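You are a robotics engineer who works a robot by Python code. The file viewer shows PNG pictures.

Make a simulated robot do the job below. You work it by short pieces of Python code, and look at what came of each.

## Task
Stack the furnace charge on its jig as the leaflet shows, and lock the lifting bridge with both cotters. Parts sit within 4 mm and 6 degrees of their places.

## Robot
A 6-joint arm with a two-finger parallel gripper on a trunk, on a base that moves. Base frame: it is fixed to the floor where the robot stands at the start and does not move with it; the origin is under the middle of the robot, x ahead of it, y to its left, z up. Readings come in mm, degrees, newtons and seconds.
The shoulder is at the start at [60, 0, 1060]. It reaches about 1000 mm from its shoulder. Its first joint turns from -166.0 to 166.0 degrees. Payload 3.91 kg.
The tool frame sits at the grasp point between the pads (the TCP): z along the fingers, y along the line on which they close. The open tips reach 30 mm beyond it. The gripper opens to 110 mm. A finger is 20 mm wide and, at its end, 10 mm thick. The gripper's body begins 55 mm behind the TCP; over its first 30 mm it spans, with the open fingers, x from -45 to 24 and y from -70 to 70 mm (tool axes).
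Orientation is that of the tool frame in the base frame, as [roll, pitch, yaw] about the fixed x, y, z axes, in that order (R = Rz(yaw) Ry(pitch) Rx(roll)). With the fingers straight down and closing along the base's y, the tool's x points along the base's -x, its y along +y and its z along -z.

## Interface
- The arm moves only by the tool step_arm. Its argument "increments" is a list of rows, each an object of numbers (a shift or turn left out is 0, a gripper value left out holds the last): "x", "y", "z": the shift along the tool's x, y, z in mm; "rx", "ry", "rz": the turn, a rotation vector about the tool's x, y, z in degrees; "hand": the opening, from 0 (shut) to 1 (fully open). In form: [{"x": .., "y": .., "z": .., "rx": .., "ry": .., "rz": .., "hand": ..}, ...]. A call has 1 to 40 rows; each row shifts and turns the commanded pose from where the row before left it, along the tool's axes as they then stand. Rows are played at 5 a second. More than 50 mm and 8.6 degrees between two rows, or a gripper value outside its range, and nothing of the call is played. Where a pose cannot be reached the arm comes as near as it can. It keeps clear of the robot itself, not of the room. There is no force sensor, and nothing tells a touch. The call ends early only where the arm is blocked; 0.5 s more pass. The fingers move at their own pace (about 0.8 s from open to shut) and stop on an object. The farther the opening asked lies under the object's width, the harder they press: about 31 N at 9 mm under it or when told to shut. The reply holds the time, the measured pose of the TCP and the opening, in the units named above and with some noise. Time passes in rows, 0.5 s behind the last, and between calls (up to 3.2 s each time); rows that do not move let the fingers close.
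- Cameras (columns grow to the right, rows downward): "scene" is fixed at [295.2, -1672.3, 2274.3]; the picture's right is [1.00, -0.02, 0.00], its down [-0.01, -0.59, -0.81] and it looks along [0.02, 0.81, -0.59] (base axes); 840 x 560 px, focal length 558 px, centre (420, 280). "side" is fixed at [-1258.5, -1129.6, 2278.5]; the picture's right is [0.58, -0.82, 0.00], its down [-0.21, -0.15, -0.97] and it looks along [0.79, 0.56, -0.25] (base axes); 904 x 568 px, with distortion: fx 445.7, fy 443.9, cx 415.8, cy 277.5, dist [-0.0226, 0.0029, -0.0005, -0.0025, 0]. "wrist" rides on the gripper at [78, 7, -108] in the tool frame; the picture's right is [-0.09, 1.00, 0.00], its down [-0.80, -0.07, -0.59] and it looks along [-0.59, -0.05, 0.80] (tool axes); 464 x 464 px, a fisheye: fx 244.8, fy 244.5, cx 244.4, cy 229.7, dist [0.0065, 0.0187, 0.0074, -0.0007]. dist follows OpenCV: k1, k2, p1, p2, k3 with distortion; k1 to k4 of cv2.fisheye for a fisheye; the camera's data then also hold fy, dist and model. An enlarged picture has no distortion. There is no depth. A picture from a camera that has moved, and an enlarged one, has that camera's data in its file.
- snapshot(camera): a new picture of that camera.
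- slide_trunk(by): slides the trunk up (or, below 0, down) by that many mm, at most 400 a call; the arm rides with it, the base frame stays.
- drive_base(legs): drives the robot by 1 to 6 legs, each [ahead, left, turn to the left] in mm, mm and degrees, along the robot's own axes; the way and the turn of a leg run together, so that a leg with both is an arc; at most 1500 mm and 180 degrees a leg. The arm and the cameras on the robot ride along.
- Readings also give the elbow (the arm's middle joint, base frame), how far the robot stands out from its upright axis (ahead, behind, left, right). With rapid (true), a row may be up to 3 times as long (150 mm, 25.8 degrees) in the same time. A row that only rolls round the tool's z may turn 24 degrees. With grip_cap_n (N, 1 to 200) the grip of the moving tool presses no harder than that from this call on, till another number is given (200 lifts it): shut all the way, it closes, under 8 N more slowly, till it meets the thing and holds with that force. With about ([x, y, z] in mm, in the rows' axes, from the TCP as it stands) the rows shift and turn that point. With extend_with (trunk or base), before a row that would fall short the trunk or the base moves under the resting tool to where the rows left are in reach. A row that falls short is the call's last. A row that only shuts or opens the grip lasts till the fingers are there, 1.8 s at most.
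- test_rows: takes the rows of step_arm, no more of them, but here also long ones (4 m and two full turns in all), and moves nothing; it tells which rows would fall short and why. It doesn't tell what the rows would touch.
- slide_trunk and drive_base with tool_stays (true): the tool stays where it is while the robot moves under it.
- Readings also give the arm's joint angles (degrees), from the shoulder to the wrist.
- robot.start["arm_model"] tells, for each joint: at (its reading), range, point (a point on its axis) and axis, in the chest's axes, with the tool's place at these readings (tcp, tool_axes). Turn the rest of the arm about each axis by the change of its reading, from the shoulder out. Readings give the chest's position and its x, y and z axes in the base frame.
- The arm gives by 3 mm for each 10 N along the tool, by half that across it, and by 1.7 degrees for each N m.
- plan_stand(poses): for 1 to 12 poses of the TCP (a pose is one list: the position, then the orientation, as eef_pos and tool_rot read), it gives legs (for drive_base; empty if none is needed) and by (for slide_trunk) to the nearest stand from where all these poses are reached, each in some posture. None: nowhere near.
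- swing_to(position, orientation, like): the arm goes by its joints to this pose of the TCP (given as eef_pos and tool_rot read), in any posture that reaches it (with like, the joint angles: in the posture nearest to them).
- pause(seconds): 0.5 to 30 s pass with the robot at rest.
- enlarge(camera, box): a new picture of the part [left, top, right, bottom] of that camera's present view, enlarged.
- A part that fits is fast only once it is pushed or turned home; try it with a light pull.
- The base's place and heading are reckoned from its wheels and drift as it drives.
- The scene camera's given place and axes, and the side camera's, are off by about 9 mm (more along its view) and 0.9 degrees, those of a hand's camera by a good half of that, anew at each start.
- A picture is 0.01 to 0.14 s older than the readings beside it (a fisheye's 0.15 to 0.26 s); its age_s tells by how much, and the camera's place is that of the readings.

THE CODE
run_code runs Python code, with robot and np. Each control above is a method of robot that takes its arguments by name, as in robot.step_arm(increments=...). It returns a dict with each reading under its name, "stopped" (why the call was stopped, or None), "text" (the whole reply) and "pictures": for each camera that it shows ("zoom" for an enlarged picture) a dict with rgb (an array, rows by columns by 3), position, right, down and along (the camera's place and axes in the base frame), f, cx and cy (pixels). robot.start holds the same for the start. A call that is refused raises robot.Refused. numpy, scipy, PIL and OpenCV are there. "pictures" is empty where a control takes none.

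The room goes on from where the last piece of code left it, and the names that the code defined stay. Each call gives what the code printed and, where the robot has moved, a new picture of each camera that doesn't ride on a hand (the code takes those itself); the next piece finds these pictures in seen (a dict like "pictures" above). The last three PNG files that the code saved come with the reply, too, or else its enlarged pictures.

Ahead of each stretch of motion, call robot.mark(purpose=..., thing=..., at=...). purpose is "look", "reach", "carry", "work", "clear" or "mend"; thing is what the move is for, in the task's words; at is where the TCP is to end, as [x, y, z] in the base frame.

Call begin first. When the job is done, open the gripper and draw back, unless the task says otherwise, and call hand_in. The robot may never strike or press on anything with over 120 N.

Request:
begin()

```text
The code runs in /workdir/runs/start0.
clock: 0.0
eef_pos: [324.3, -153.2, 1250.9]
tool_rot: [-180.0, 0.1, -179.9]
grip_width: 109.8
joint angles: [17.8, -1.9, 0.0, 89.0, 0.0, 92.8, -17.8]
elbow: [-1.5, 21.7, 1488.5]
trunk travel left (down, up): [-475.0, 65.0]
robot x, y, heading: [1.7, 0.4, 0.1]
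stands out: [384.0, 280.0, 280.0, 280.0]
chest position: [-0.4, -0.6, 1060.3]
chest axes: [[1.0, 0.0, 0.0001], [0.0, 1.0, 0.0002], [-0.0001, -0.0002, 1.0]]
at 0 s; pictures: scene, side
```

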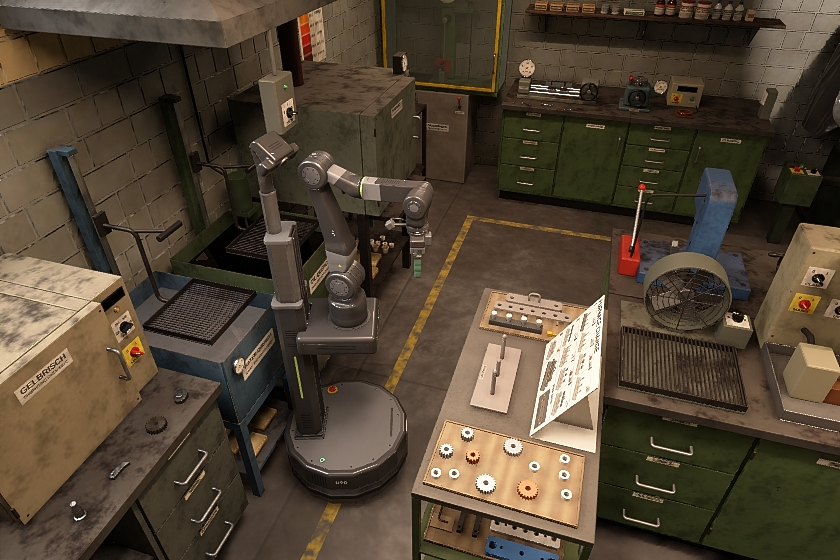

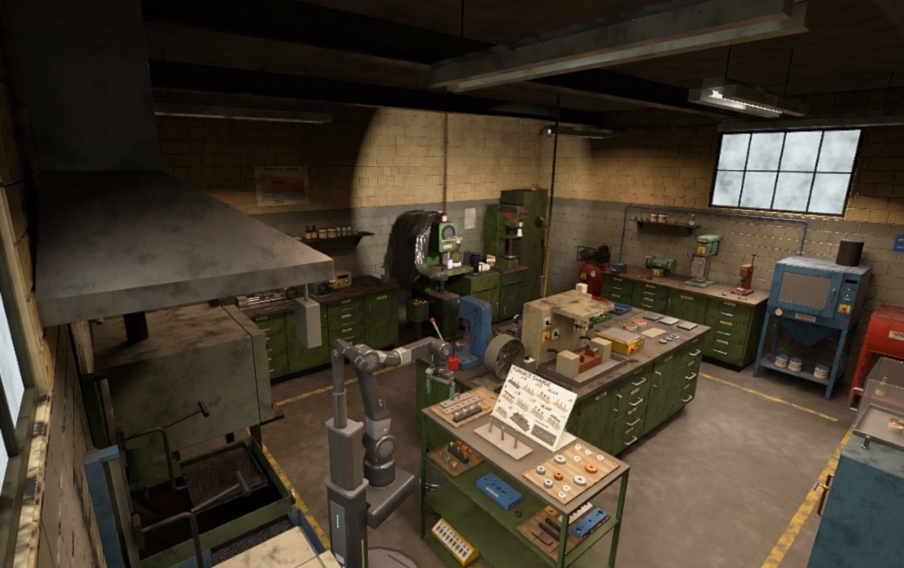

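```python
from PIL import Image
import cv2
def save(p,name):
    Image.fromarray(p['rgb']).save(name)
print({k:v for k,v in robot.start.items() if k not in('pictures',)})
r=robot.enlarge(camera='side',box=[485,355,585,455]); save(r['pictures']['zoom'],'a.png')
print({k:v for k,v in r['pictures']['zoom'].items() if k!='rgb'}, r['pictures']['zoom']['rgb'].shape)
r=robot.enlarge(camera='scene',box=[415,405,595,535]); save(r['pictures']['zoom'],'b.png')
r=robot.enlarge(camera='scene',box=[460,280,615,425]); save(r['pictures']['zoom'],'c.png')
```

```text
{'stopped': None, 'text': 'clock: 0.0\neef_pos: [324.3, -153.2, 1250.9]\ntool_rot: [-180.0, 0.1, -179.9]\ngrip_width: 109.8\njoint angles: [17.8, -1.9, 0.0, 89.0, 0.0, 92.8, -17.8]\nelbow: [-1.5, 21.7, 1488.5]\ntrunk travel left (down, up): [-475.0, 65.0]\nrobot x, y, heading: [1.7, 0.4, 0.1]\nstands out: [384.0, 280.0, 280.0, 280.0]\nchest position: [-0.4, -0.6, 1060.3]\nchest axes: [[1.0, 0.0, 0.0001], [0.0, 1.0, 0.0002], [-0.0001, -0.0002, 1.0]]', 'clock': 0.0, 'eef_pos': [324.3, -153.2, 1250.9], 'tool_rot': [-180.0, 0.1, -179.9], 'grip_width': 109.8, 'joint angles': [17.8, -1.9, 0.0, 89.0, 0.0, 92.8, -17.8], 'elbow': [-1.5, 21.7, 1488.5], 'trunk travel left (down, up)': [-475.0, 65.0], 'robot x, y, heading': [1.7, 0.4, 0.1], 'stands out': [384.0, 280.0, 280.0, 280.0], 'chest position': [-0.4, -0.6, 1060.3], 'chest axes': [[1.0, 0.0, 0.0001], [0.0, 1.0, 0.0002], [-0.0001, -0.0002, 1.0]], 'arm_model': {'at': [17.81, -1.86, 0.0, 89.03, 0.0, 92.82, -17.81], 'range': [[-164.0, 164.0], [-84.0, 118.0], [0.0, 0.0], [2.0, 152.0], [-164.0, 164.0], [-115.0, 115.0], [-172.0, 172.0]], 'point': [[60.1, 0.2, -179.9], [60.1, 0.3, 0.1], [56.1, 1.6, 129.0], [-0.8, 19.9, 428.3], [111.1, -16.0, 384.0], [324.0, -152.8, 396.1], [324.0, -152.8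, 326.1]], 'axis': [[-0.0001, -0.0002, -1.0], [0.3059, 0.9521, -0.0003], [0.0, 0.0, 0.0], [0.3059, 0.9521, -0.0003], [0.9509, -0.3055, 0.0493], [0.3059, 0.9521, -0.0003], [-0.0001, -0.0003, -1.0]], 'slides': [False, False, False, False, False, False, False], 'tcp': [324.0, -152.9, 191.1], 'tool_axes': [[-1.0, 0.0001, 0.0001], [0.0001, 1.0, -0.0003], [-0.0001, -0.0003, -1.0]]}}
{'position': array([-1258.5, -1129.6,  2278.5]), 'right': array([ 0.5755, -0.8178,  0.    ]), 'down': array([-0.2077, -0.1462, -0.9672]), 'along': array([ 0.791 ,  0.5567, -0.254 ]), 'f': 2495.3, 'cx': -221.2, 'cy': -436.6, 'age_s': 0.101} (571, 904, 3)
at 0 s; pictures: a.png, b.png, c.png
```

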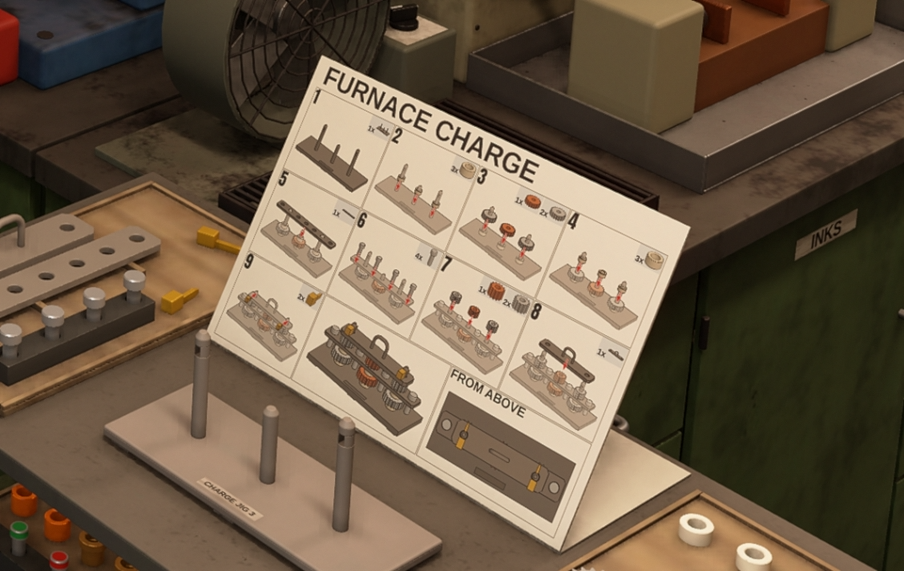

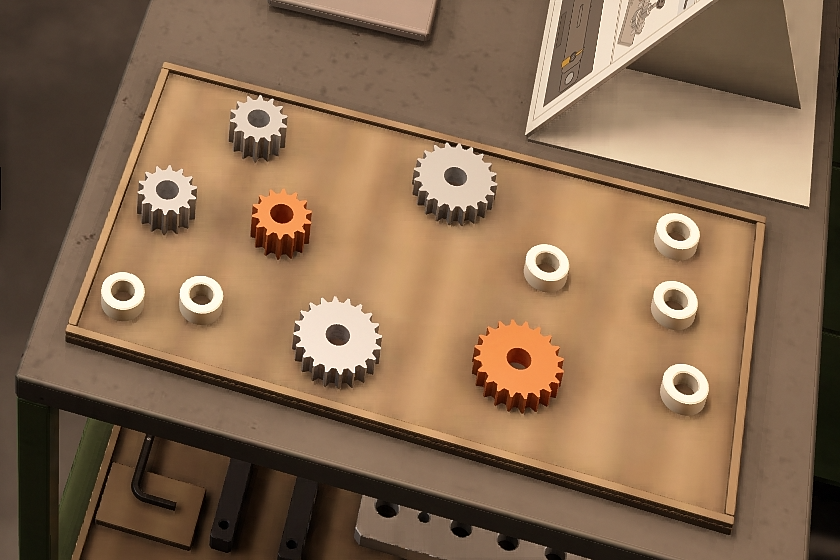

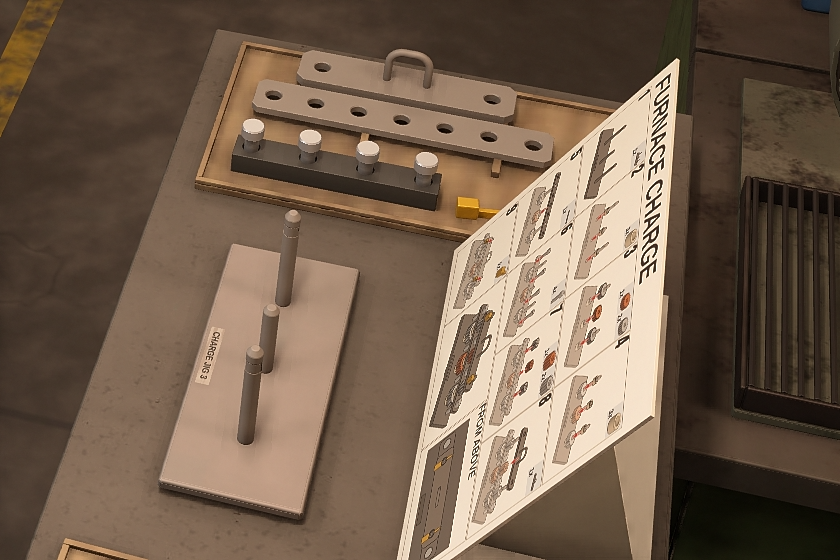

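```python
r=robot.enlarge(camera='side',box=[495,365,545,420]); save(r['pictures']['zoom'],'a.png')
r=robot.enlarge(camera='side',box=[530,378,580,425]); save(r['pictures']['zoom'],'b.png')
r=robot.enlarge(camera='side',box=[490,398,565,450]); save(r['pictures']['zoom'],'c.png')
```

```text
at 0 s; pictures: a.png, b.png, c.png
```

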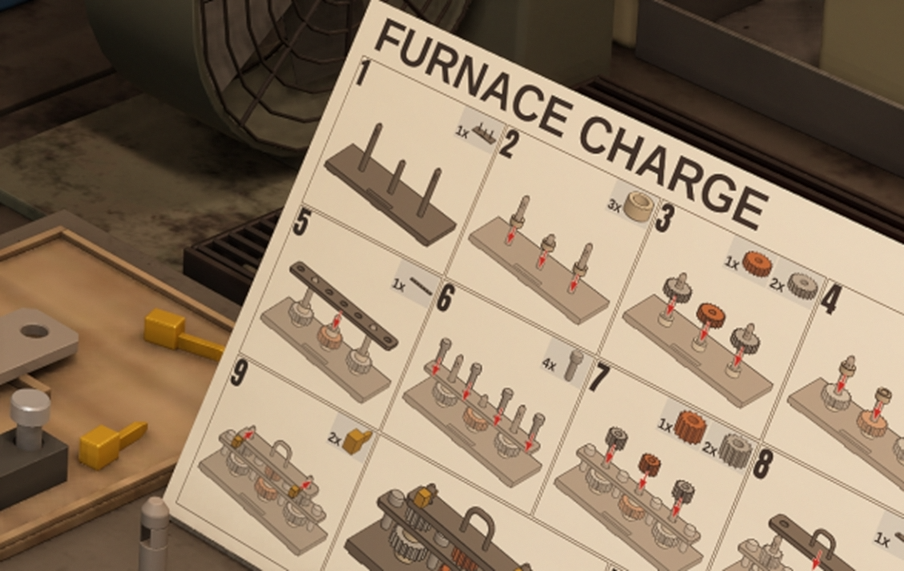

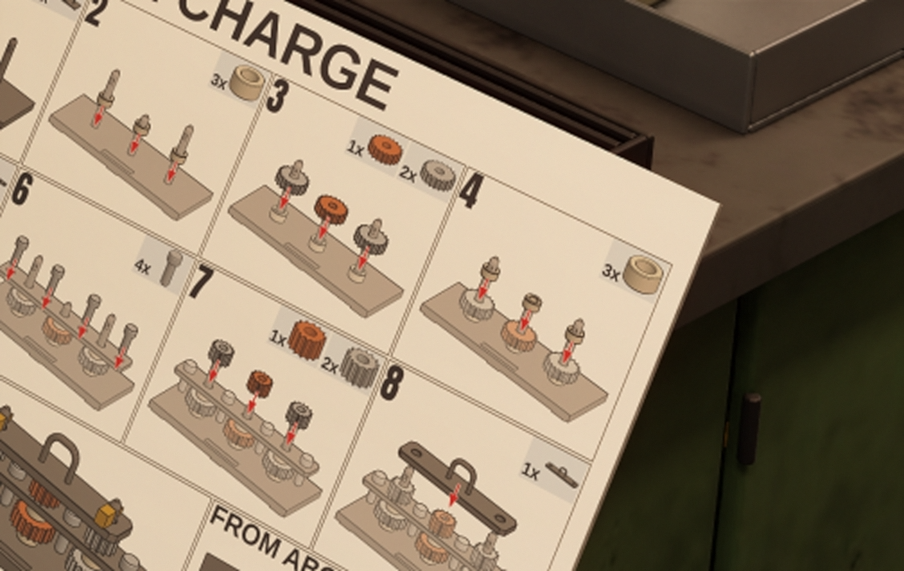

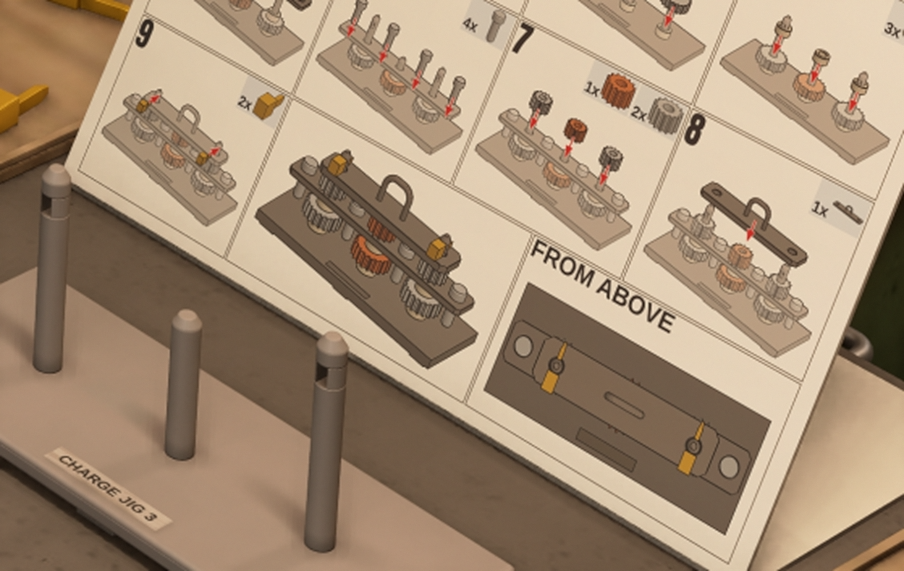

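```python
r=robot.snapshot(camera='wrist'); p=r['pictures']['wrist']; save(p,'a.png')
print({k:v for k,v in p.items() if k!='rgb'})
r=robot.enlarge(camera='side',box=[420,380,505,435]); save(r['pictures']['zoom'],'b.png')
r=robot.enlarge(camera='side',box=[515,435,630,510]); save(r['pictures']['zoom'],'c.png')
```

```text
{'position': array([ 245.3, -148.9, 1358.4]), 'right': array([ 8.690e-02,  9.962e-01, -5.000e-04]), 'down': array([ 0.8014, -0.0696,  0.5942]), 'along': array([ 0.5919, -0.052 , -0.8043]), 'f': 244.8, 'cx': 244.4, 'cy': 229.7, 'fy': 244.5, 'dist': array([ 0.0065,  0.0187,  0.0074, -0.0007]), 'model': 'fisheye', 'age_s': 0.187}
at 0 s; pictures: a.png, b.png, c.png
```

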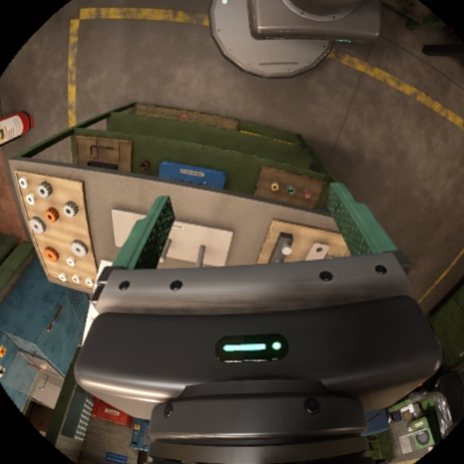

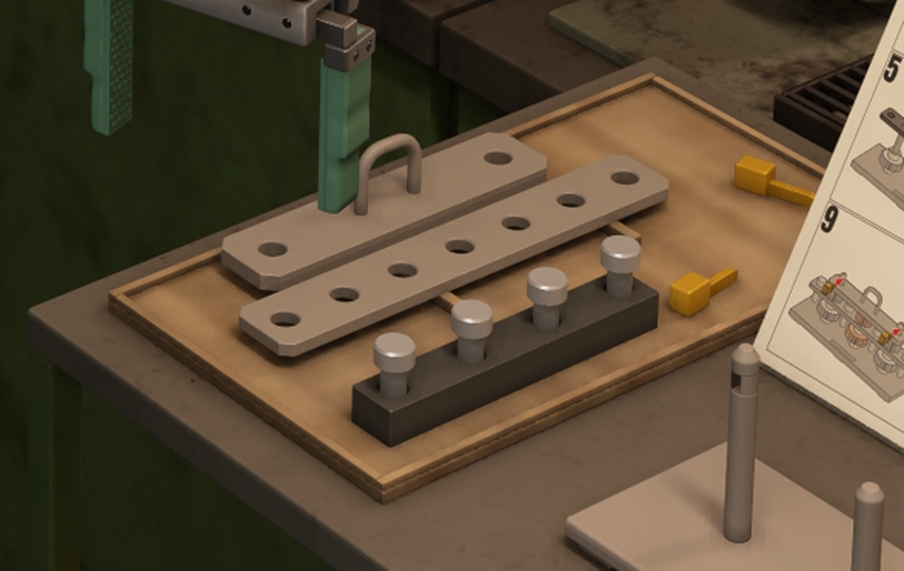

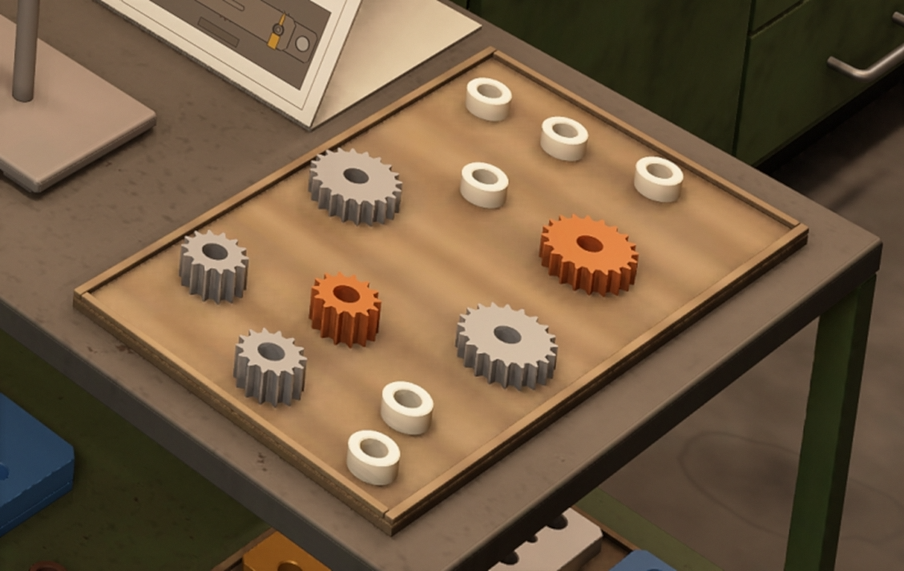

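```python
import pickle, os
from scipy.spatial.transform import Rotation as Rot
from scipy.optimize import least_squares
np.set_printoptions(precision=2,suppress=True,linewidth=160)
PICS={}
def zoom(cam,box,key,fn=None):
    r=robot.enlarge(camera=cam,box=[float(b) for b in box]); p=r['pictures']['zoom']; p['cam']=cam; p['reply']={k:v for k,v in r.items() if k!='pictures'}
    PICS[key]=p
    if fn: save(p,fn)
    return p
def zc(cam,c,key,fn=None,k=6):
    W,H={'scene':(840,560),'side':(904,568),'wrist':(464,464)}[cam]
    w,h=W/k/2,H/k/2
    return zoom(cam,[c[0]-w,c[1]-h,c[0]+w,c[1]+h],key,fn)
def crop(p,box,s,fn=None,grid=20):
    im=p['rgb'] if isinstance(p,dict) else p
    l,t,r_,b=box
    c=cv2.resize(np.ascontiguousarray(im[t:b,l:r_]),None,fx=s,fy=s,interpolation=cv2.INTER_CUBIC)
    if grid:
        for x in range((l//grid+1)*grid,r_,grid):
            X=int((x-l+0.5)*s); cv2.line(c,(X,0),(X,8),(0,255,255),1); cv2.putText(c,str(x),(X-12,20),0,0.35,(0,255,255),1)
        for y in range((t//grid+1)*grid,b,grid):
            Y=int((y-t+0.5)*s); cv2.line(c,(0,Y),(8,Y),(0,255,255),1); cv2.putText(c,str(y),(10,Y+4),0,0.35,(0,255,255),1)
    if fn: Image.fromarray(c).save(fn)
    return c
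p=zc('scene',(500,372),'sc_jig','a.png'); print({k:v for k,v in p.items() if k!='rgb'},p['rgb'].shape)
p=zc('side',(503,440),'sd_jig','b.png'); print({k:v for k,v in p.items() if k not in('rgb','reply')},p['rgb'].shape)
p=zc('scene',(535,315),'sc_trayB','c.png')
```

```text
{'position': array([  295.2, -1672.3,  2274.3]), 'right': array([ 1.  , -0.02,  0.  ]), 'down': array([-0.01, -0.59, -0.81]), 'along': array([ 0.02,  0.81, -0.59]), 'f': 3347.9, 'cx': -59.7, 'cy': -271.6, 'age_s': 0.113, 'cam': 'scene', 'reply': {'stopped': None, 'text': '6.00 times; it has an f, cx and cy of its own', '6.00 times; it has an f, cx and cy of its own': ''}} (560, 840, 3)
{'position': array([-1258.5, -1129.6,  2278.5]), 'right': array([ 0.58, -0.82,  0.  ]), 'down': array([-0.21, -0.15, -0.97]), 'along': array([ 0.79,  0.56, -0.25]), 'f': 2623.4, 'cx': -67.9, 'cy': -682.5, 'age_s': 0.101, 'cam': 'side'} (571, 904, 3)
at 0 s; pictures: a.png, b.png, c.png
```

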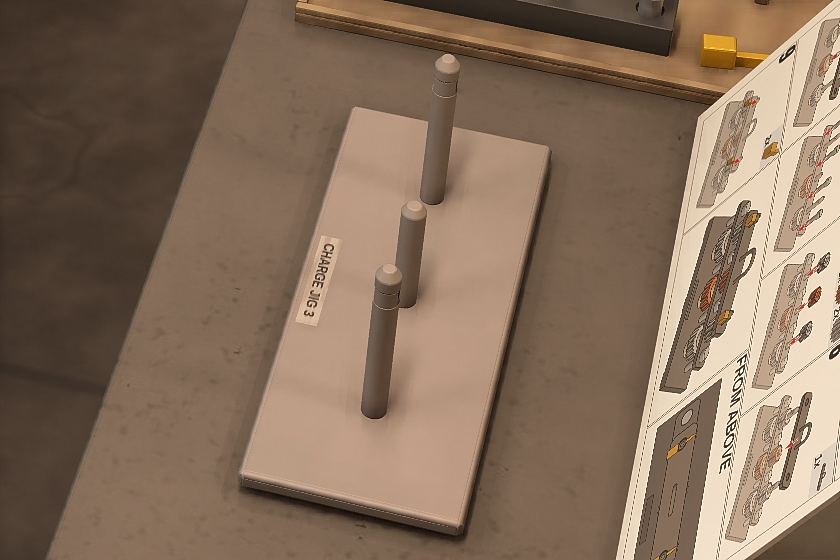

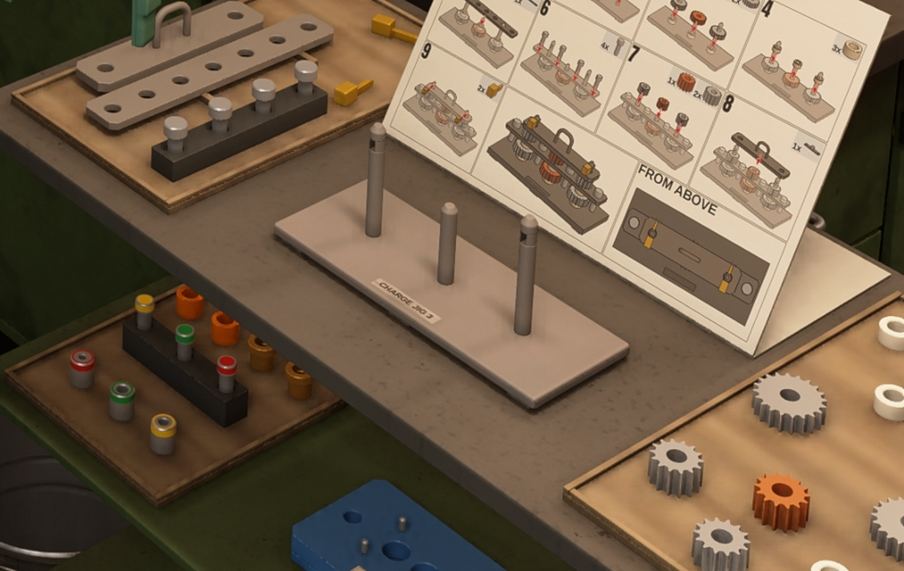

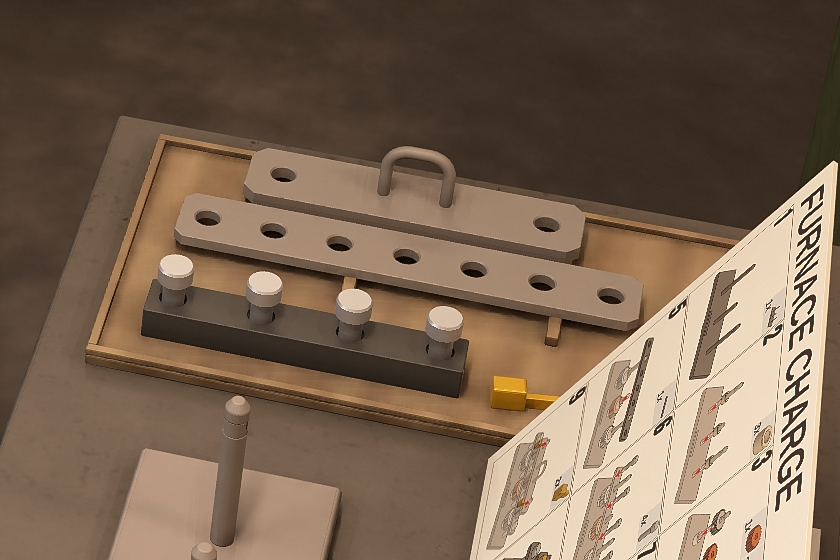

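```python
p=zc('scene',(420,250),'sc_grip0','a.png')
p=zc('side',(465,400),'sd_trayB','b.png')
p=zc('side',(570,475),'sd_trayA','c.png')
p=zc('scene',(480,460),'sc_trayA1')
p=zc('scene',(530,475),'sc_trayA2')
```

```text
at 0 s; pictures: a.png, b.png, c.png
```

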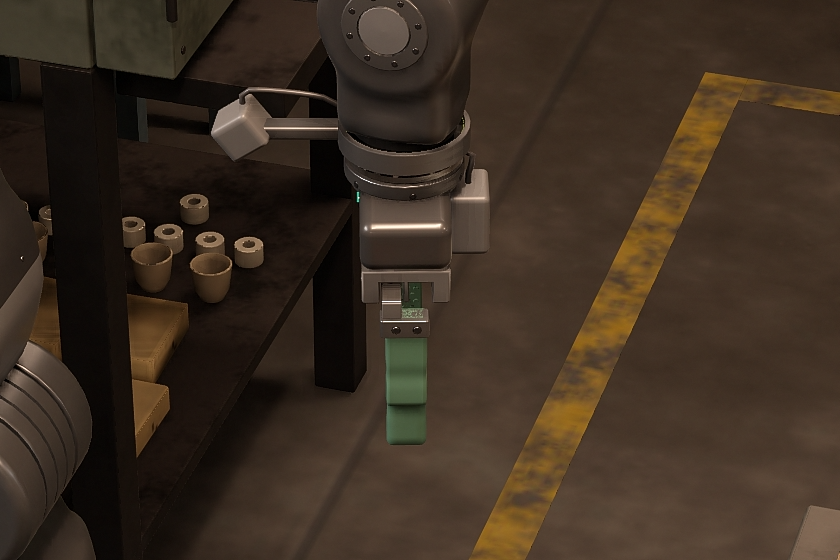

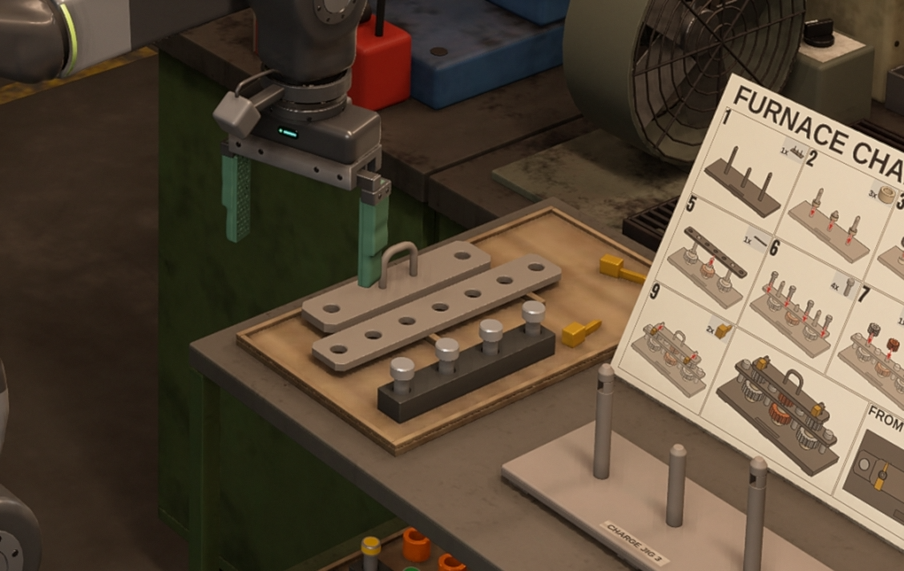

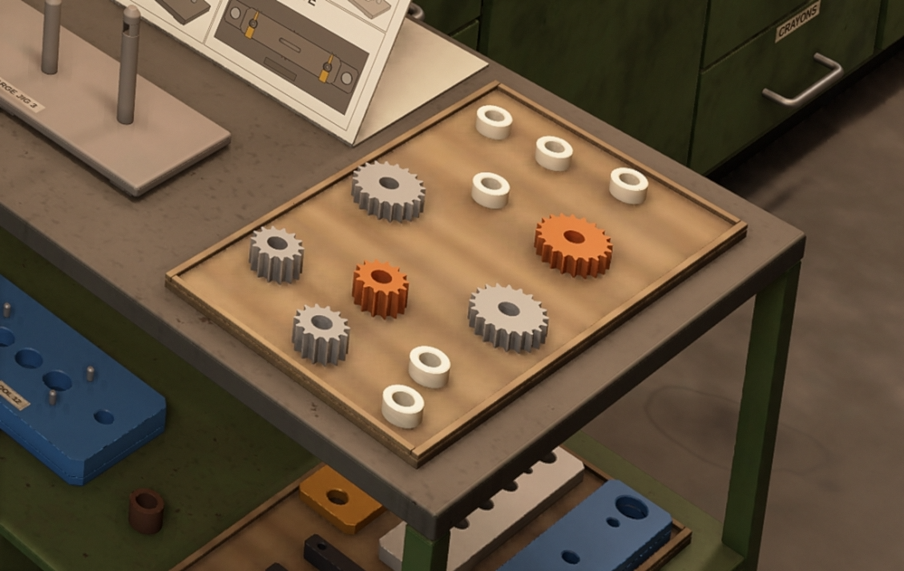

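```python
save(PICS['sc_trayA1'],'a.png'); save(PICS['sc_trayA2'],'b.png')
```

```text
at 0 s; pictures: a.png, b.png
```

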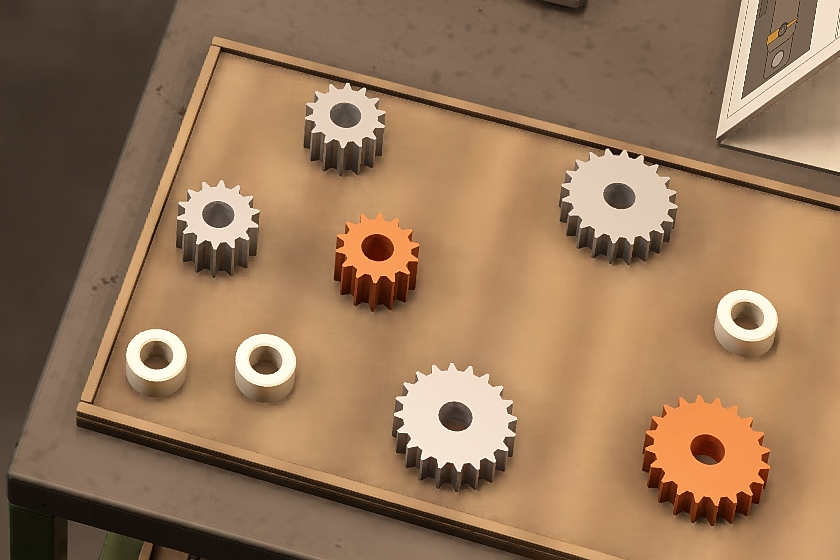

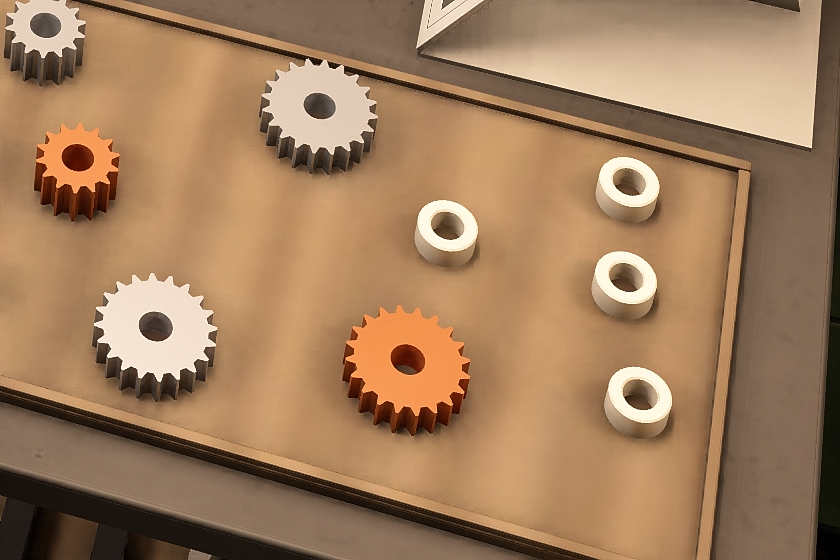

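```python
def camRt(p):
    return np.stack([p['right'],p['down'],p['along']],1), np.array(p['position'],float)
CORR={'scene':np.zeros(6),'side':np.zeros(6),'wrist':np.zeros(6)}  # rotvec (deg, camera axes), shift (mm, camera axes)
def pose(p,corr=None):
    R,t=camRt(p); U,_,Vt=np.linalg.svd(R); R=U@Vt
    c=(CORR if corr is None else corr)[p['cam']]
    return R@Rot.from_rotvec(np.radians(c[:3])).as_matrix(), t+R@c[3:]
def proj(p,X,corr=None):
    R,t=pose(p,corr); Y=(np.atleast_2d(X)-t)@R
    if p.get('model')=='fisheye':
        r=np.hypot(Y[:,0],Y[:,1]); th=np.arctan2(r,Y[:,2]); k=p['dist']
        td=th*(1+k[0]*th**2+k[1]*th**4+k[2]*th**6+k[3]*th**8)
        o=np.stack([p['f']*td*Y[:,0]/r+p['cx'],p['fy']*td*Y[:,1]/r+p['cy']],1)
    else:
        o=np.stack([p['f']*Y[:,0]/Y[:,2]+p['cx'],p['f']*Y[:,1]/Y[:,2]+p['cy']],1)
    return o if np.ndim(X)>1 else o[0]
def ray(p,uv,corr=None):
    R,t=pose(p,corr)
    if p.get('model')=='fisheye':
        x=(uv[0]-p['cx'])/p['f']; y=(uv[1]-p['cy'])/p['fy']; td=np.hypot(x,y); th=td; k=p['dist']
        for _ in range(20): th=td/(1+k[0]*th**2+k[1]*th**4+k[2]*th**6+k[3]*th**8)
        d=np.array([np.sin(th)*x/td,np.sin(th)*y/td,np.cos(th)])
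    else:
        d=np.array([(uv[0]-p['cx'])/p['f'],(uv[1]-p['cy'])/p['f'],1]); d/=np.linalg.norm(d)
    return t,R@d
def onz(p,uv,z):
    t,d=ray(p,uv); return t+d*(z-t[2])/d[2]
def tri(obs):
    A=np.zeros((3,3));b=np.zeros(3);L=[]
    for k,uv in obs:
        t,d=ray(PICS[k],uv); M=np.eye(3)-np.outer(d,d); A+=M;b+=M@t;L.append((M,t))
    X=np.linalg.solve(A,b); return X,[float(np.linalg.norm(M@(X-t))) for M,t in L]
OBS={
'postL':[('sc_jig',(447.5,59.5)),('sd_jig',(378,126))],
'postM':[('sc_jig',(414,206)),('sd_jig',(450,205.5))],
'postR':[('sc_jig',(389,270)),('sd_jig',(529.5,218.5))],
'pin1':[('sc_trayB',(175.5,267)),('sd_trayB',(402,364))],
'pin2':[('sc_trayB',(264,283.5)),('sd_trayB',(447,345))],
'pin3':[('sc_trayB',(353.5,301)),('sd_trayB',(491,326.5))],
'pin4':[('sc_trayB',(444.5,318)),('sd_trayB',(534,308))],
'h1':[('sc_trayB',(207,218)),('sd_trayB',(338.5,349.5))],
'h2':[('sc_trayB',(273,230.5)),('sd_trayB',(373,335))],
'h3':[('sc_trayB',(339.5,243.5)),('sd_trayB',(407,321))],
'h4':[('sc_trayB',(406,256.5)),('sd_trayB',(440,307.5))],
'h5':[('sc_trayB',(473.5,269.5)),('sd_trayB',(473,294))],
'h6':[('sc_trayB',(541.5,283)),('sd_trayB',(505,280.5))],
'h7':[('sc_trayB',(610,296)),('sd_trayB',(536.5,267.5))],
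'b1':[('sc_trayB',(283,175)),('sd_trayB',(331,309))],
'b2':[('sc_trayB',(546,225)),('sd_trayB',(462,256))],
'pinionA':[('sc_trayA1',(345.5,115)),('sd_trayA',(277.5,243))],
'pinionB':[('sc_trayA1',(218,214)),('sd_trayA',(322,322.5))],
'pinionO':[('sc_trayA1',(377.5,247)),('sd_trayA',(381.5,276.5))],
'wheelA':[('sc_trayA1',(619,195.5)),('sd_trayA',(389,183))],
'wheelB':[('sc_trayA1',(455.5,416)),('sd_trayA',(509,309))],
'wheelO':[('sc_trayA1',(707.5,449)),('sd_trayA',(574,237))],
's1':[('sc_trayA1',(156.5,355)),('sd_trayA',(403,399))],
's2':[('sc_trayA1',(265.5,360)),('sd_trayA',(429.5,360))],
's3':[('sc_trayA2',(447,225.5)),('sd_trayA',(490.5,184))],
's4':[('sc_trayA2',(628.5,182)),('sd_trayA',(494,116))],
's5':[('sc_trayA2',(625,277.5)),('sd_trayA',(554,147))],
's6':[('sc_trayA2',(639,394.5)),('sd_trayA',(629,179.5))],
}
for n,o in OBS.items(): print(n,*tri(o))
```

```text
postL [ 609.67 -283.75 1031.32] [3.6517787562015593, 3.6517787562015176]
postM [ 582.5  -364.81  998.58] [3.40475391595481, 3.404753915954737]
postR [ 555.73 -444.81 1031.24] [3.2691213762928117, 3.269121376292719]
pin1 [606.11 -86.57 965.78] [4.004148672636604, 4.004148672637029]
pin2 [ 658.   -103.85  965.52] [4.298903910524579, 4.298903910524226]
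pin3 [ 709.82 -121.42  965.16] [4.382309805017244, 4.382309805017273]
pin4 [ 761.78 -138.99  965.29] [4.526446722355486, 4.526446722355434]
h1 [640.34   0.87 933.26] [4.688985506297455, 4.6889855062972705]
h2 [680.76 -12.61 933.07] [4.636084602326309, 4.636084602326414]
h3 [721.08 -26.34 932.79] [4.577694407071672, 4.577694407071558]
h4 [761.03 -39.89 932.41] [4.557787456586142, 4.55778745658613]
h5 [801.   -54.05 932.57] [4.596142182510121, 4.596142182510014]
h6 [841.01 -67.9  932.55] [4.3336099983925065, 4.333609998392913]
h7 [880.8  -81.82 932.71] [4.380220406796008, 4.380220406795752]
b1 [695.84  43.07 934.35] [4.772094392653052, 4.772094392652857]
b2 [856.12 -11.79 933.9 ] [4.352161170949148, 4.352161170949016]
pinionA [ 460.39 -608.41  941.51] [3.1457543288977443, 3.1457543288979917]
pinionB [ 393.97 -665.72  941.88] [3.1902568689388406, 3.190256868938688]
pinionO [ 468.35 -685.94  941.75] [2.979524099773172, 2.9795240997730925]
wheelA [ 588.83 -654.11  935.17] [2.8219746726354873, 2.82197467263589]
wheelB [ 495.41 -772.95  935.56] [2.7343188394247706, 2.734318839425108]
wheelO [ 606.86 -791.81  934.96] [2.503987793748189, 2.5039877937484327]
s1 [ 361.44 -736.15  932.99] [2.8838692512237407, 2.883869251223937]
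s2 [ 411.64 -739.76  932.69] [2.835508365198623, 2.835508365198467]
s3 [ 638.73 -719.99  931.62] [2.4475670121391015, 2.4475670121389115]
s4 [ 729.41 -697.66  931.33] [2.2477500646499484, 2.247750064649838]
s5 [ 715.58 -749.48  931.66] [2.1197257033856998, 2.1197257033857024]
s6 [ 707.79 -809.51  931.71] [2.155876016785161, 2.1558760167854474]
at 0 s; pictures: none, as the robot has not moved
```

```python
p=zoom('wrist',[0,165,130,295],'w0_A','a.png'); print({k:v for k,v in p.items() if k!='rgb'},p['rgb'].shape)
p=zoom('wrist',[105,175,245,315],'w0_J','b.png'); print({k:v for k,v in p.items() if k!='rgb'},p['rgb'].shape)
p=zoom('wrist',[250,160,400,310],'w0_B','c.png'); print({k:v for k,v in p.items() if k!='rgb'},p['rgb'].shape)
```

```text
{'position': array([ 245.3, -148.9, 1358.4]), 'right': array([ 0.09,  1.  , -0.  ]), 'down': array([ 0.8 , -0.07,  0.59]), 'along': array([ 0.59, -0.05, -0.8 ]), 'f': 461.4, 'cx': 696.0, 'cy': 230.9, 'age_s': 0.187, 'cam': 'wrist', 'reply': {'stopped': None, 'text': '1.88 times; it has an f, cx and cy of its own', '1.88 times; it has an f, cx and cy of its own': ''}} (464, 464, 3)
{'position': array([ 245.3, -148.9, 1358.4]), 'right': array([ 0.09,  1.  , -0.  ]), 'down': array([ 0.8 , -0.07,  0.59]), 'along': array([ 0.59, -0.05, -0.8 ]), 'f': 693.7, 'cx': 462.0, 'cy': 178.5, 'age_s': 0.187, 'cam': 'wrist', 'reply': {'stopped': None, 'text': '2.83 times; it has an f, cx and cy of its own', '2.83 times; it has an f, cx and cy of its own': ''}} (464, 464, 3)
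{'position': array([ 245.3, -148.9, 1358.4]), 'right': array([ 0.09,  1.  , -0.  ]), 'down': array([ 0.8 , -0.07,  0.59]), 'along': array([ 0.59, -0.05, -0.8 ]), 'f': 627.8, 'cx': -14.6, 'cy': 214.3, 'age_s': 0.187, 'cam': 'wrist', 'reply': {'stopped': None, 'text': '2.56 times; it has an f, cx and cy of its own', '2.56 times; it has an f, cx and cy of its own': ''}} (464, 464, 3)
at 0 s; pictures: a.png, b.png, c.png
```

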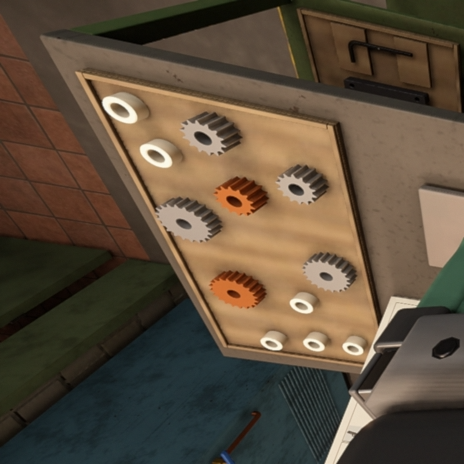

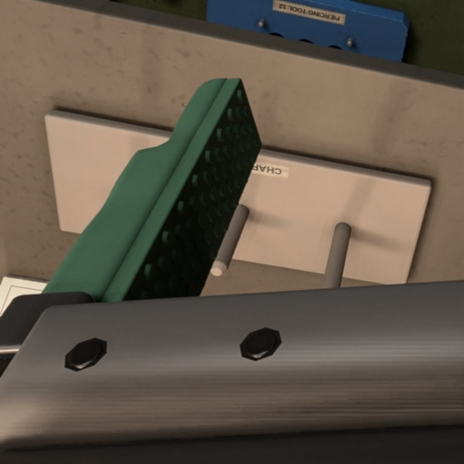

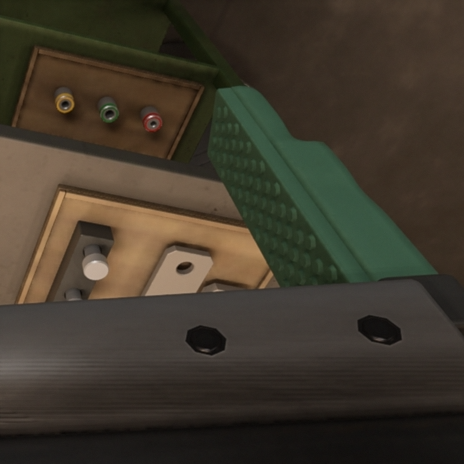

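```python
crop(PICS['sd_trayB'],(200,130,430,300),4,'a.png')
crop(PICS['sd_trayB'],(480,220,680,380),4,'b.png')
crop(PICS['sd_jig'],(260,110,640,420),2.4,'c.png')
```

```text
at 0 s; pictures: a.png, b.png, c.png
```

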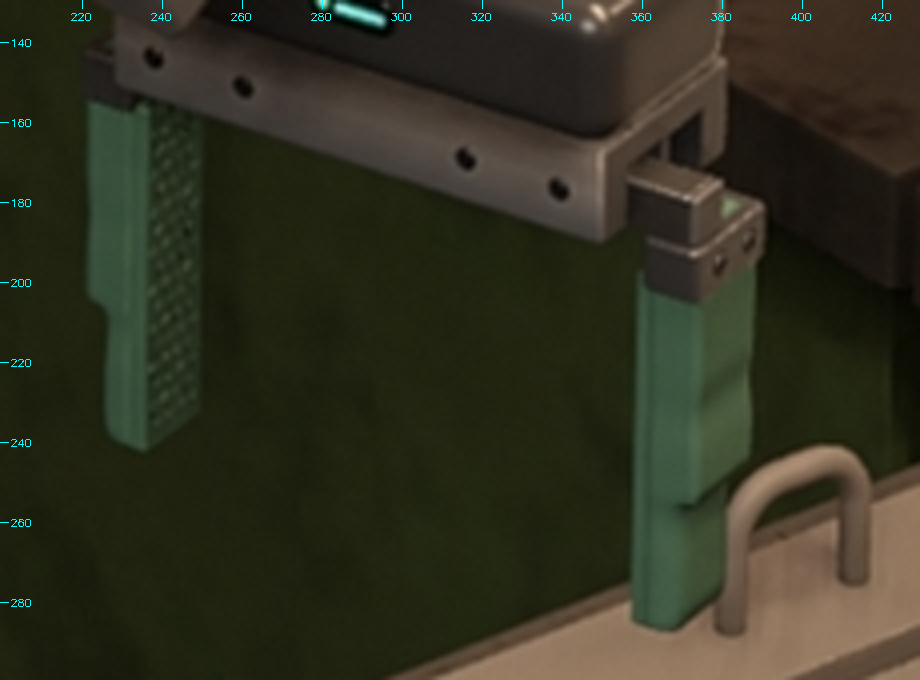

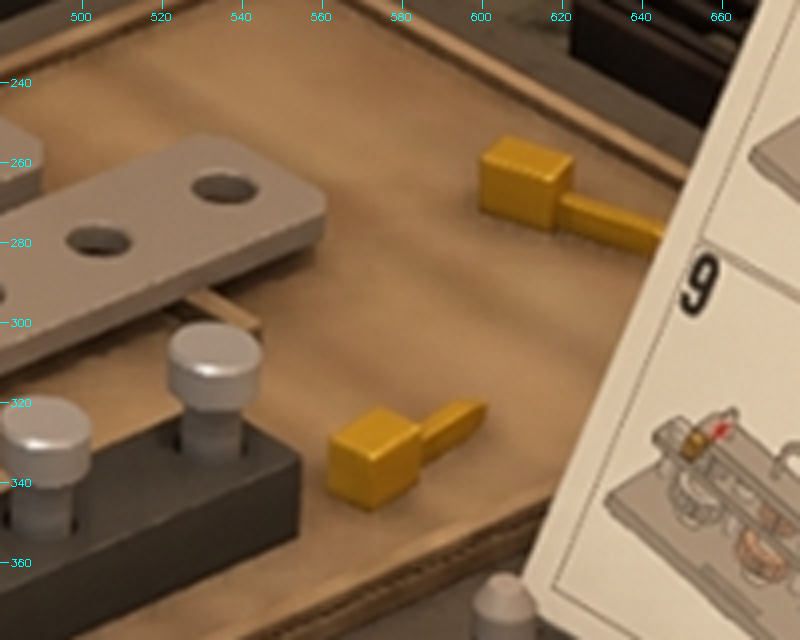

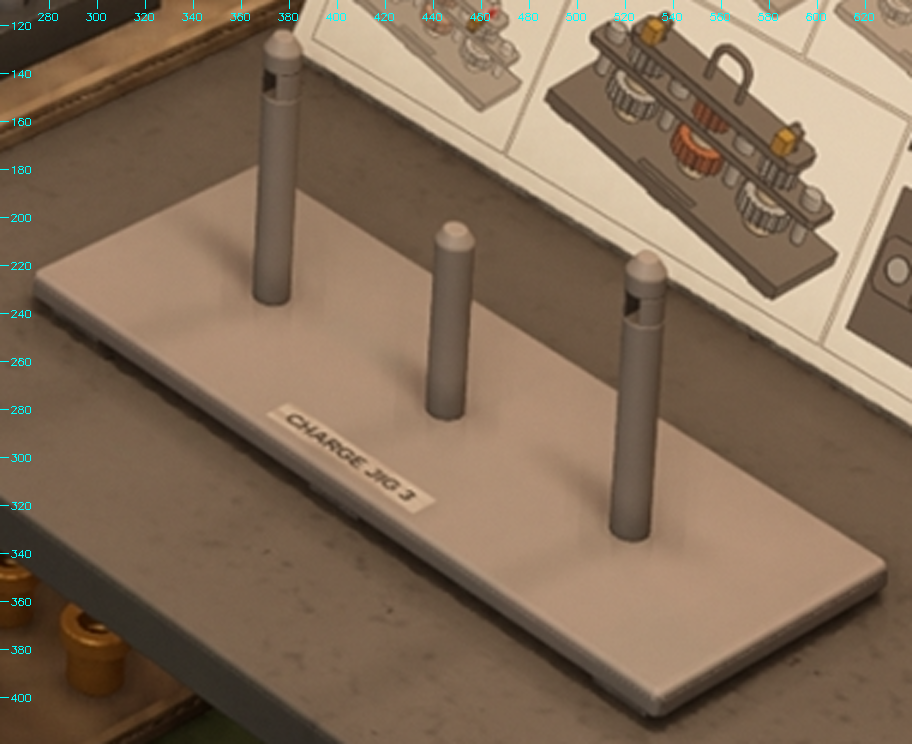

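```python
def T_of(r): return Rot.from_euler('xyz',r['tool_rot'],degrees=True).as_matrix(), np.array(r['eef_pos'],float)
R0,t0=T_of(robot.start)
for k in PICS: PICS[k]['tool']=(R0,t0)
OBS.update({
'plFL':[('sc_jig',(354,107.5)),('sd_jig',(274.5,223.5)),('w0_J',(432,180))],
'plFR':[('sc_jig',(240,473)),('sd_jig',(533.5,399.5)),('w0_J',(45,113))],
'plBR':[('sc_jig',(462,526)),('sd_jig',(629,345)),('w0_J',(59.5,230))],
'plBL':[('sc_jig',(549,147)),('w0_J',(409,282))],
'leafTL':[('sc_trayB',(835,161)),('sd_trayB',(732,73))],
'leafBR':[('sc_trayA2',(417,54)),('sd_jig',(754,355))],
'cartFL':[('sc_trayB',(121,117)),('sd_trayB',(191,344))],
'cartFR':[('sc_trayA1',(8,474)),('sd_trayA',(433,517)),('w0_A',(40,35))],
})
for n,uv in dict(s1=(119,109),s2=(155.5,155),pinionB=(202,137.5),pinionO=(233,200.5),pinionA=(294.5,188),wheelB=(184,223.5),wheelO=(234,294.5),wheelA=(326.5,276),s3=(301,305),s6=(270.5,343.5),s5=(313.5,344),s4=(352,348)).items(): OBS[n].append(('w0_A',uv))
OBS['postM'].append(('w0_J',(217.5,270))); OBS['pin1'].append(('w0_B',(95,269))); OBS['h1'].append(('w0_B',(184.5,268)))
TOBS={ # tool-frame points: prior, sigma, obs
'fPp':((10,54.9,30),(.4,.3,.4),[('sd_trayB',(235.5,241.8)),('w0_B',(217.5,88.5))]),
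'fPm':((-10,54.9,30),(.4,.3,.4),[('sd_trayB',(249,232.5)),('w0_B',(208,155))]),
'fMp':((10,-54.9,30),(.4,.3,.4),[('sd_trayB',(357.5,284.5)),('w0_J',(241,79))]),
'fMm':((-10,-54.9,30),(.4,.3,.4),[('w0_J',(262,146))]),
'fMo':((0,-64,29.5),(.3,1,1),[('sc_grip0',(406.5,444))]),
'sc1':((24,50,-65),(1,9,9),[('sd_trayB',(238,144)),('w0_B',(379.5,330))]),
'sc2':((24,30,-65),(1,9,9),[('sd_trayB',(260.5,151)),('w0_B',(206,340))]),
'sc3':((24,-30,-65),(1,9,9),[('sd_trayB',(316,169)),('w0_J',(260.5,344))]),
'sc4':((24,-50,-65),(1,9,9),[('sd_trayB',(339.5,176.5)),('w0_J',(86,354))]),
}
def BA0():
    names=list(OBS); tn=list(TOBS)
    x0=np.concatenate([np.zeros(18)]+[tri(OBS[n])[0] for n in names]+[np.array(TOBS[n][0],float) for n in tn])
    def un(x):
        c={'scene':x[:6],'side':x[6:12],'wrist':x[12:18]}
        P=dict(zip(names,x[18:18+3*len(names)].reshape(-1,3))); Q=dict(zip(tn,x[18+3*len(names):].reshape(-1,3)))
        return c,P,Q
    def res(x):
        c,P,Q=un(x); r=[c['scene']/[.6,.6,.6,6,6,9],c['side']/[.6,.6,.6,6,6,9],c['wrist']/[.35,.35,.35,3.5,3.5,4]]
        for n in names:
            for k,uv in OBS[n]: r.append((proj(PICS[k],P[n],c)-uv)/(0.7 if n[:2] not in('pl','le','ca') else 2))
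        for n in tn:
            r.append((Q[n]-TOBS[n][0])/TOBS[n][1])
            for k,uv in TOBS[n][2]:
                R,t=PICS[k]['tool']; r.append((proj(PICS[k],R@Q[n]+t,c)-uv)/1.0)
        for grp in (['s1','s2','s3','s4','s5','s6'],['h1','h4','h7'],['postL','postR'],['pin1','pin2','pin3','pin4'],['pinionA','pinionB','pinionO'],['wheelA','wheelB','wheelO']):
            z=np.array([P[n][2] for n in grp]); r.append((z-z.mean())/0.2)
        return np.concatenate(r)
    s=least_squares(res,x0,loss='soft_l1'); print('cost',s.cost,len(s.fun)-len(x0)); return un(s.x)
c,P,Q=BA0(); CORR.update(c); print(c)
for n in P: print(n,P[n],[np.round(proj(PICS[k],P[n])-uv,1).tolist() for k,uv in OBS[n]])
for n in Q: print(n,Q[n],[np.round(proj(PICS[k],R0@Q[n]+t0)-uv,1).tolist() for k,uv in TOBS[n][2]])
```

```text
cost 21.93834701383316 127
{'scene': array([-0.37, -0.17, -0.13,  6.63, -3.83,  6.49]), 'side': array([ 0.09,  0.11, -0.01, -5.22,  5.84,  6.72]), 'wrist': array([-0.07,  0.04,  0.11, -1.41,  1.4 , -7.9 ])}
postL [ 611.86 -282.66 1025.74] [[0.1, 0.1], [-0.2, 0.1]]
postM [ 585.45 -362.52  992.  ] [[0.3, -0.1], [-0.9, 0.5], [-0.5, 0.1]]
postR [ 558.6  -443.22 1025.71] [[-0.1, 0.0], [0.1, -0.2]]
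pin1 [607.32 -87.13 960.54] [[-0.1, -0.2], [0.4, 0.7], [0.3, 0.2]]
pin2 [ 659.27 -104.1   960.53] [[-0.0, -0.0], [0.0, -0.0]]
pin3 [ 710.95 -121.75  960.52] [[-0.1, 0.1], [-0.0, -0.3]]
pin4 [ 762.98 -138.99  960.55] [[-0.0, 0.5], [-0.4, -0.5]]
h1 [641.39   0.01 928.34] [[0.2, -0.1], [0.1, -0.1], [-0.1, -0.7]]
h2 [681.6  -13.49 928.24] [[0.0, -0.0], [0.0, 0.0]]
h3 [721.83 -27.22 928.1 ] [[-0.0, 0.0], [-0.0, -0.0]]
h4 [761.48 -41.15 928.31] [[-0.1, -0.1], [0.2, -0.3]]
h5 [801.56 -54.91 928.21] [[-0.0, 0.2], [-0.1, -0.3]]
h6 [841.44 -68.81 928.29] [[-0.0, 0.0], [-0.0, -0.0]]
h7 [881.27 -82.45 928.35] [[0.1, 0.2], [-0.3, -0.1]]
b1 [696.36  41.8  929.62] [[0.0, -0.1], [0.0, 0.1]]
b2 [856.19 -13.13 929.71] [[0.0, -0.1], [0.1, 0.2]]
pinionA [ 463.99 -606.42  935.27] [[-0.4, 0.2], [0.1, -0.0], [0.5, 1.0]]
pinionB [ 398.07 -663.33  935.23] [[0.0, 0.1], [-0.2, -0.3], [-0.2, -0.1]]
pinionO [ 472.42 -683.6   935.26] [[-0.2, 0.2], [-0.1, -0.1], [0.1, 0.3]]
wheelA [ 592.98 -651.58  928.64] [[0.3, 0.1], [-0.5, 0.1], [-0.4, -0.2]]
wheelB [ 500.07 -770.2   928.63] [[0.2, 0.1], [-0.5, -0.1], [-0.4, -0.2]]
wheelO [ 611.54 -789.22  928.63] [[0.2, 0.1], [-0.3, -0.2], [-0.4, -1.1]]
s1 [ 365.69 -733.74  926.02] [[-0.1, -0.0], [0.1, 0.2], [0.2, 0.1]]
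s2 [ 415.95 -737.38  925.99] [[-0.0, -0.1], [0.1, -0.0], [0.0, -0.0]]
s3 [ 642.72 -717.98  925.97] [[-0.1, -0.2], [0.3, -0.0], [0.1, 0.3]]
s4 [ 733.14 -695.87  926.  ] [[-0.1, -0.2], [0.5, 0.2], [0.4, 0.0]]
s5 [ 719.72 -747.35  925.98] [[0.0, -0.3], [0.3, 0.3], [-0.1, 0.1]]
s6 [ 712.22 -807.27  926.01] [[-0.0, -0.0], [0.2, -0.1], [0.3, -0.4]]
plFL [ 577.08 -203.81  917.47] [[-0.3, 0.1], [-1.3, 1.6], [-0.4, 5.5]]
plFR [ 483.37 -484.24  919.04] [[-0.3, -0.0], [-0.2, 0.5], [0.0, 0.9]]
plBR [ 594.52 -521.97  919.16] [[-0.5, -0.1], [1.4, -0.4], [0.8, -0.3]]
plBL [ 687.8  -237.    914.53] [[-0.3, 0.4], [0.4, 0.7]]
leafTL [ 924.93 -255.35 1168.44] [[-0.0, 0.0], [-0.0, -0.0]]
leafBR [ 650.67 -606.69  909.55] [[0.3, -1.2], [0.9, 1.9]]
cartFL [603.98 141.07 903.25] [[0.0, -0.1], [0.0, 0.1]]
cartFR [ 296.48 -778.09  902.05] [[0.1, -0.2], [0.8, -0.4], [0.4, -1.5]]
fPp [ 9.86 55.05 29.82] [[0.9, 0.1], [-0.2, -0.4]]
fPm [-9.79 55.08 30.07] [[0.9, -0.6], [-0.3, 0.1]]
fMp [  9.73 -55.03  29.95] [[-0.5, -0.7], [0.1, -0.5]]
fMm [ -9.57 -55.07  30.08] [[0.5, 0.5]]
fMo [  0.01 -64.33  29.98] [[0.1, -0.3]]
sc1 [ 23.99  44.48 -63.77] [[0.7, 0.2], [0.1, -0.0]]
sc2 [ 24.09  24.43 -63.77] [[-0.0, 0.3], [0.0, 0.0]]
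sc3 [ 23.53 -24.63 -63.16] [[-0.6, 0.3], [-0.1, 0.0]]
sc4 [ 23.3  -45.12 -62.86] [[-0.7, 0.5], [-0.1, 0.0]]
at 0 s; pictures: none, as the robot has not moved
```

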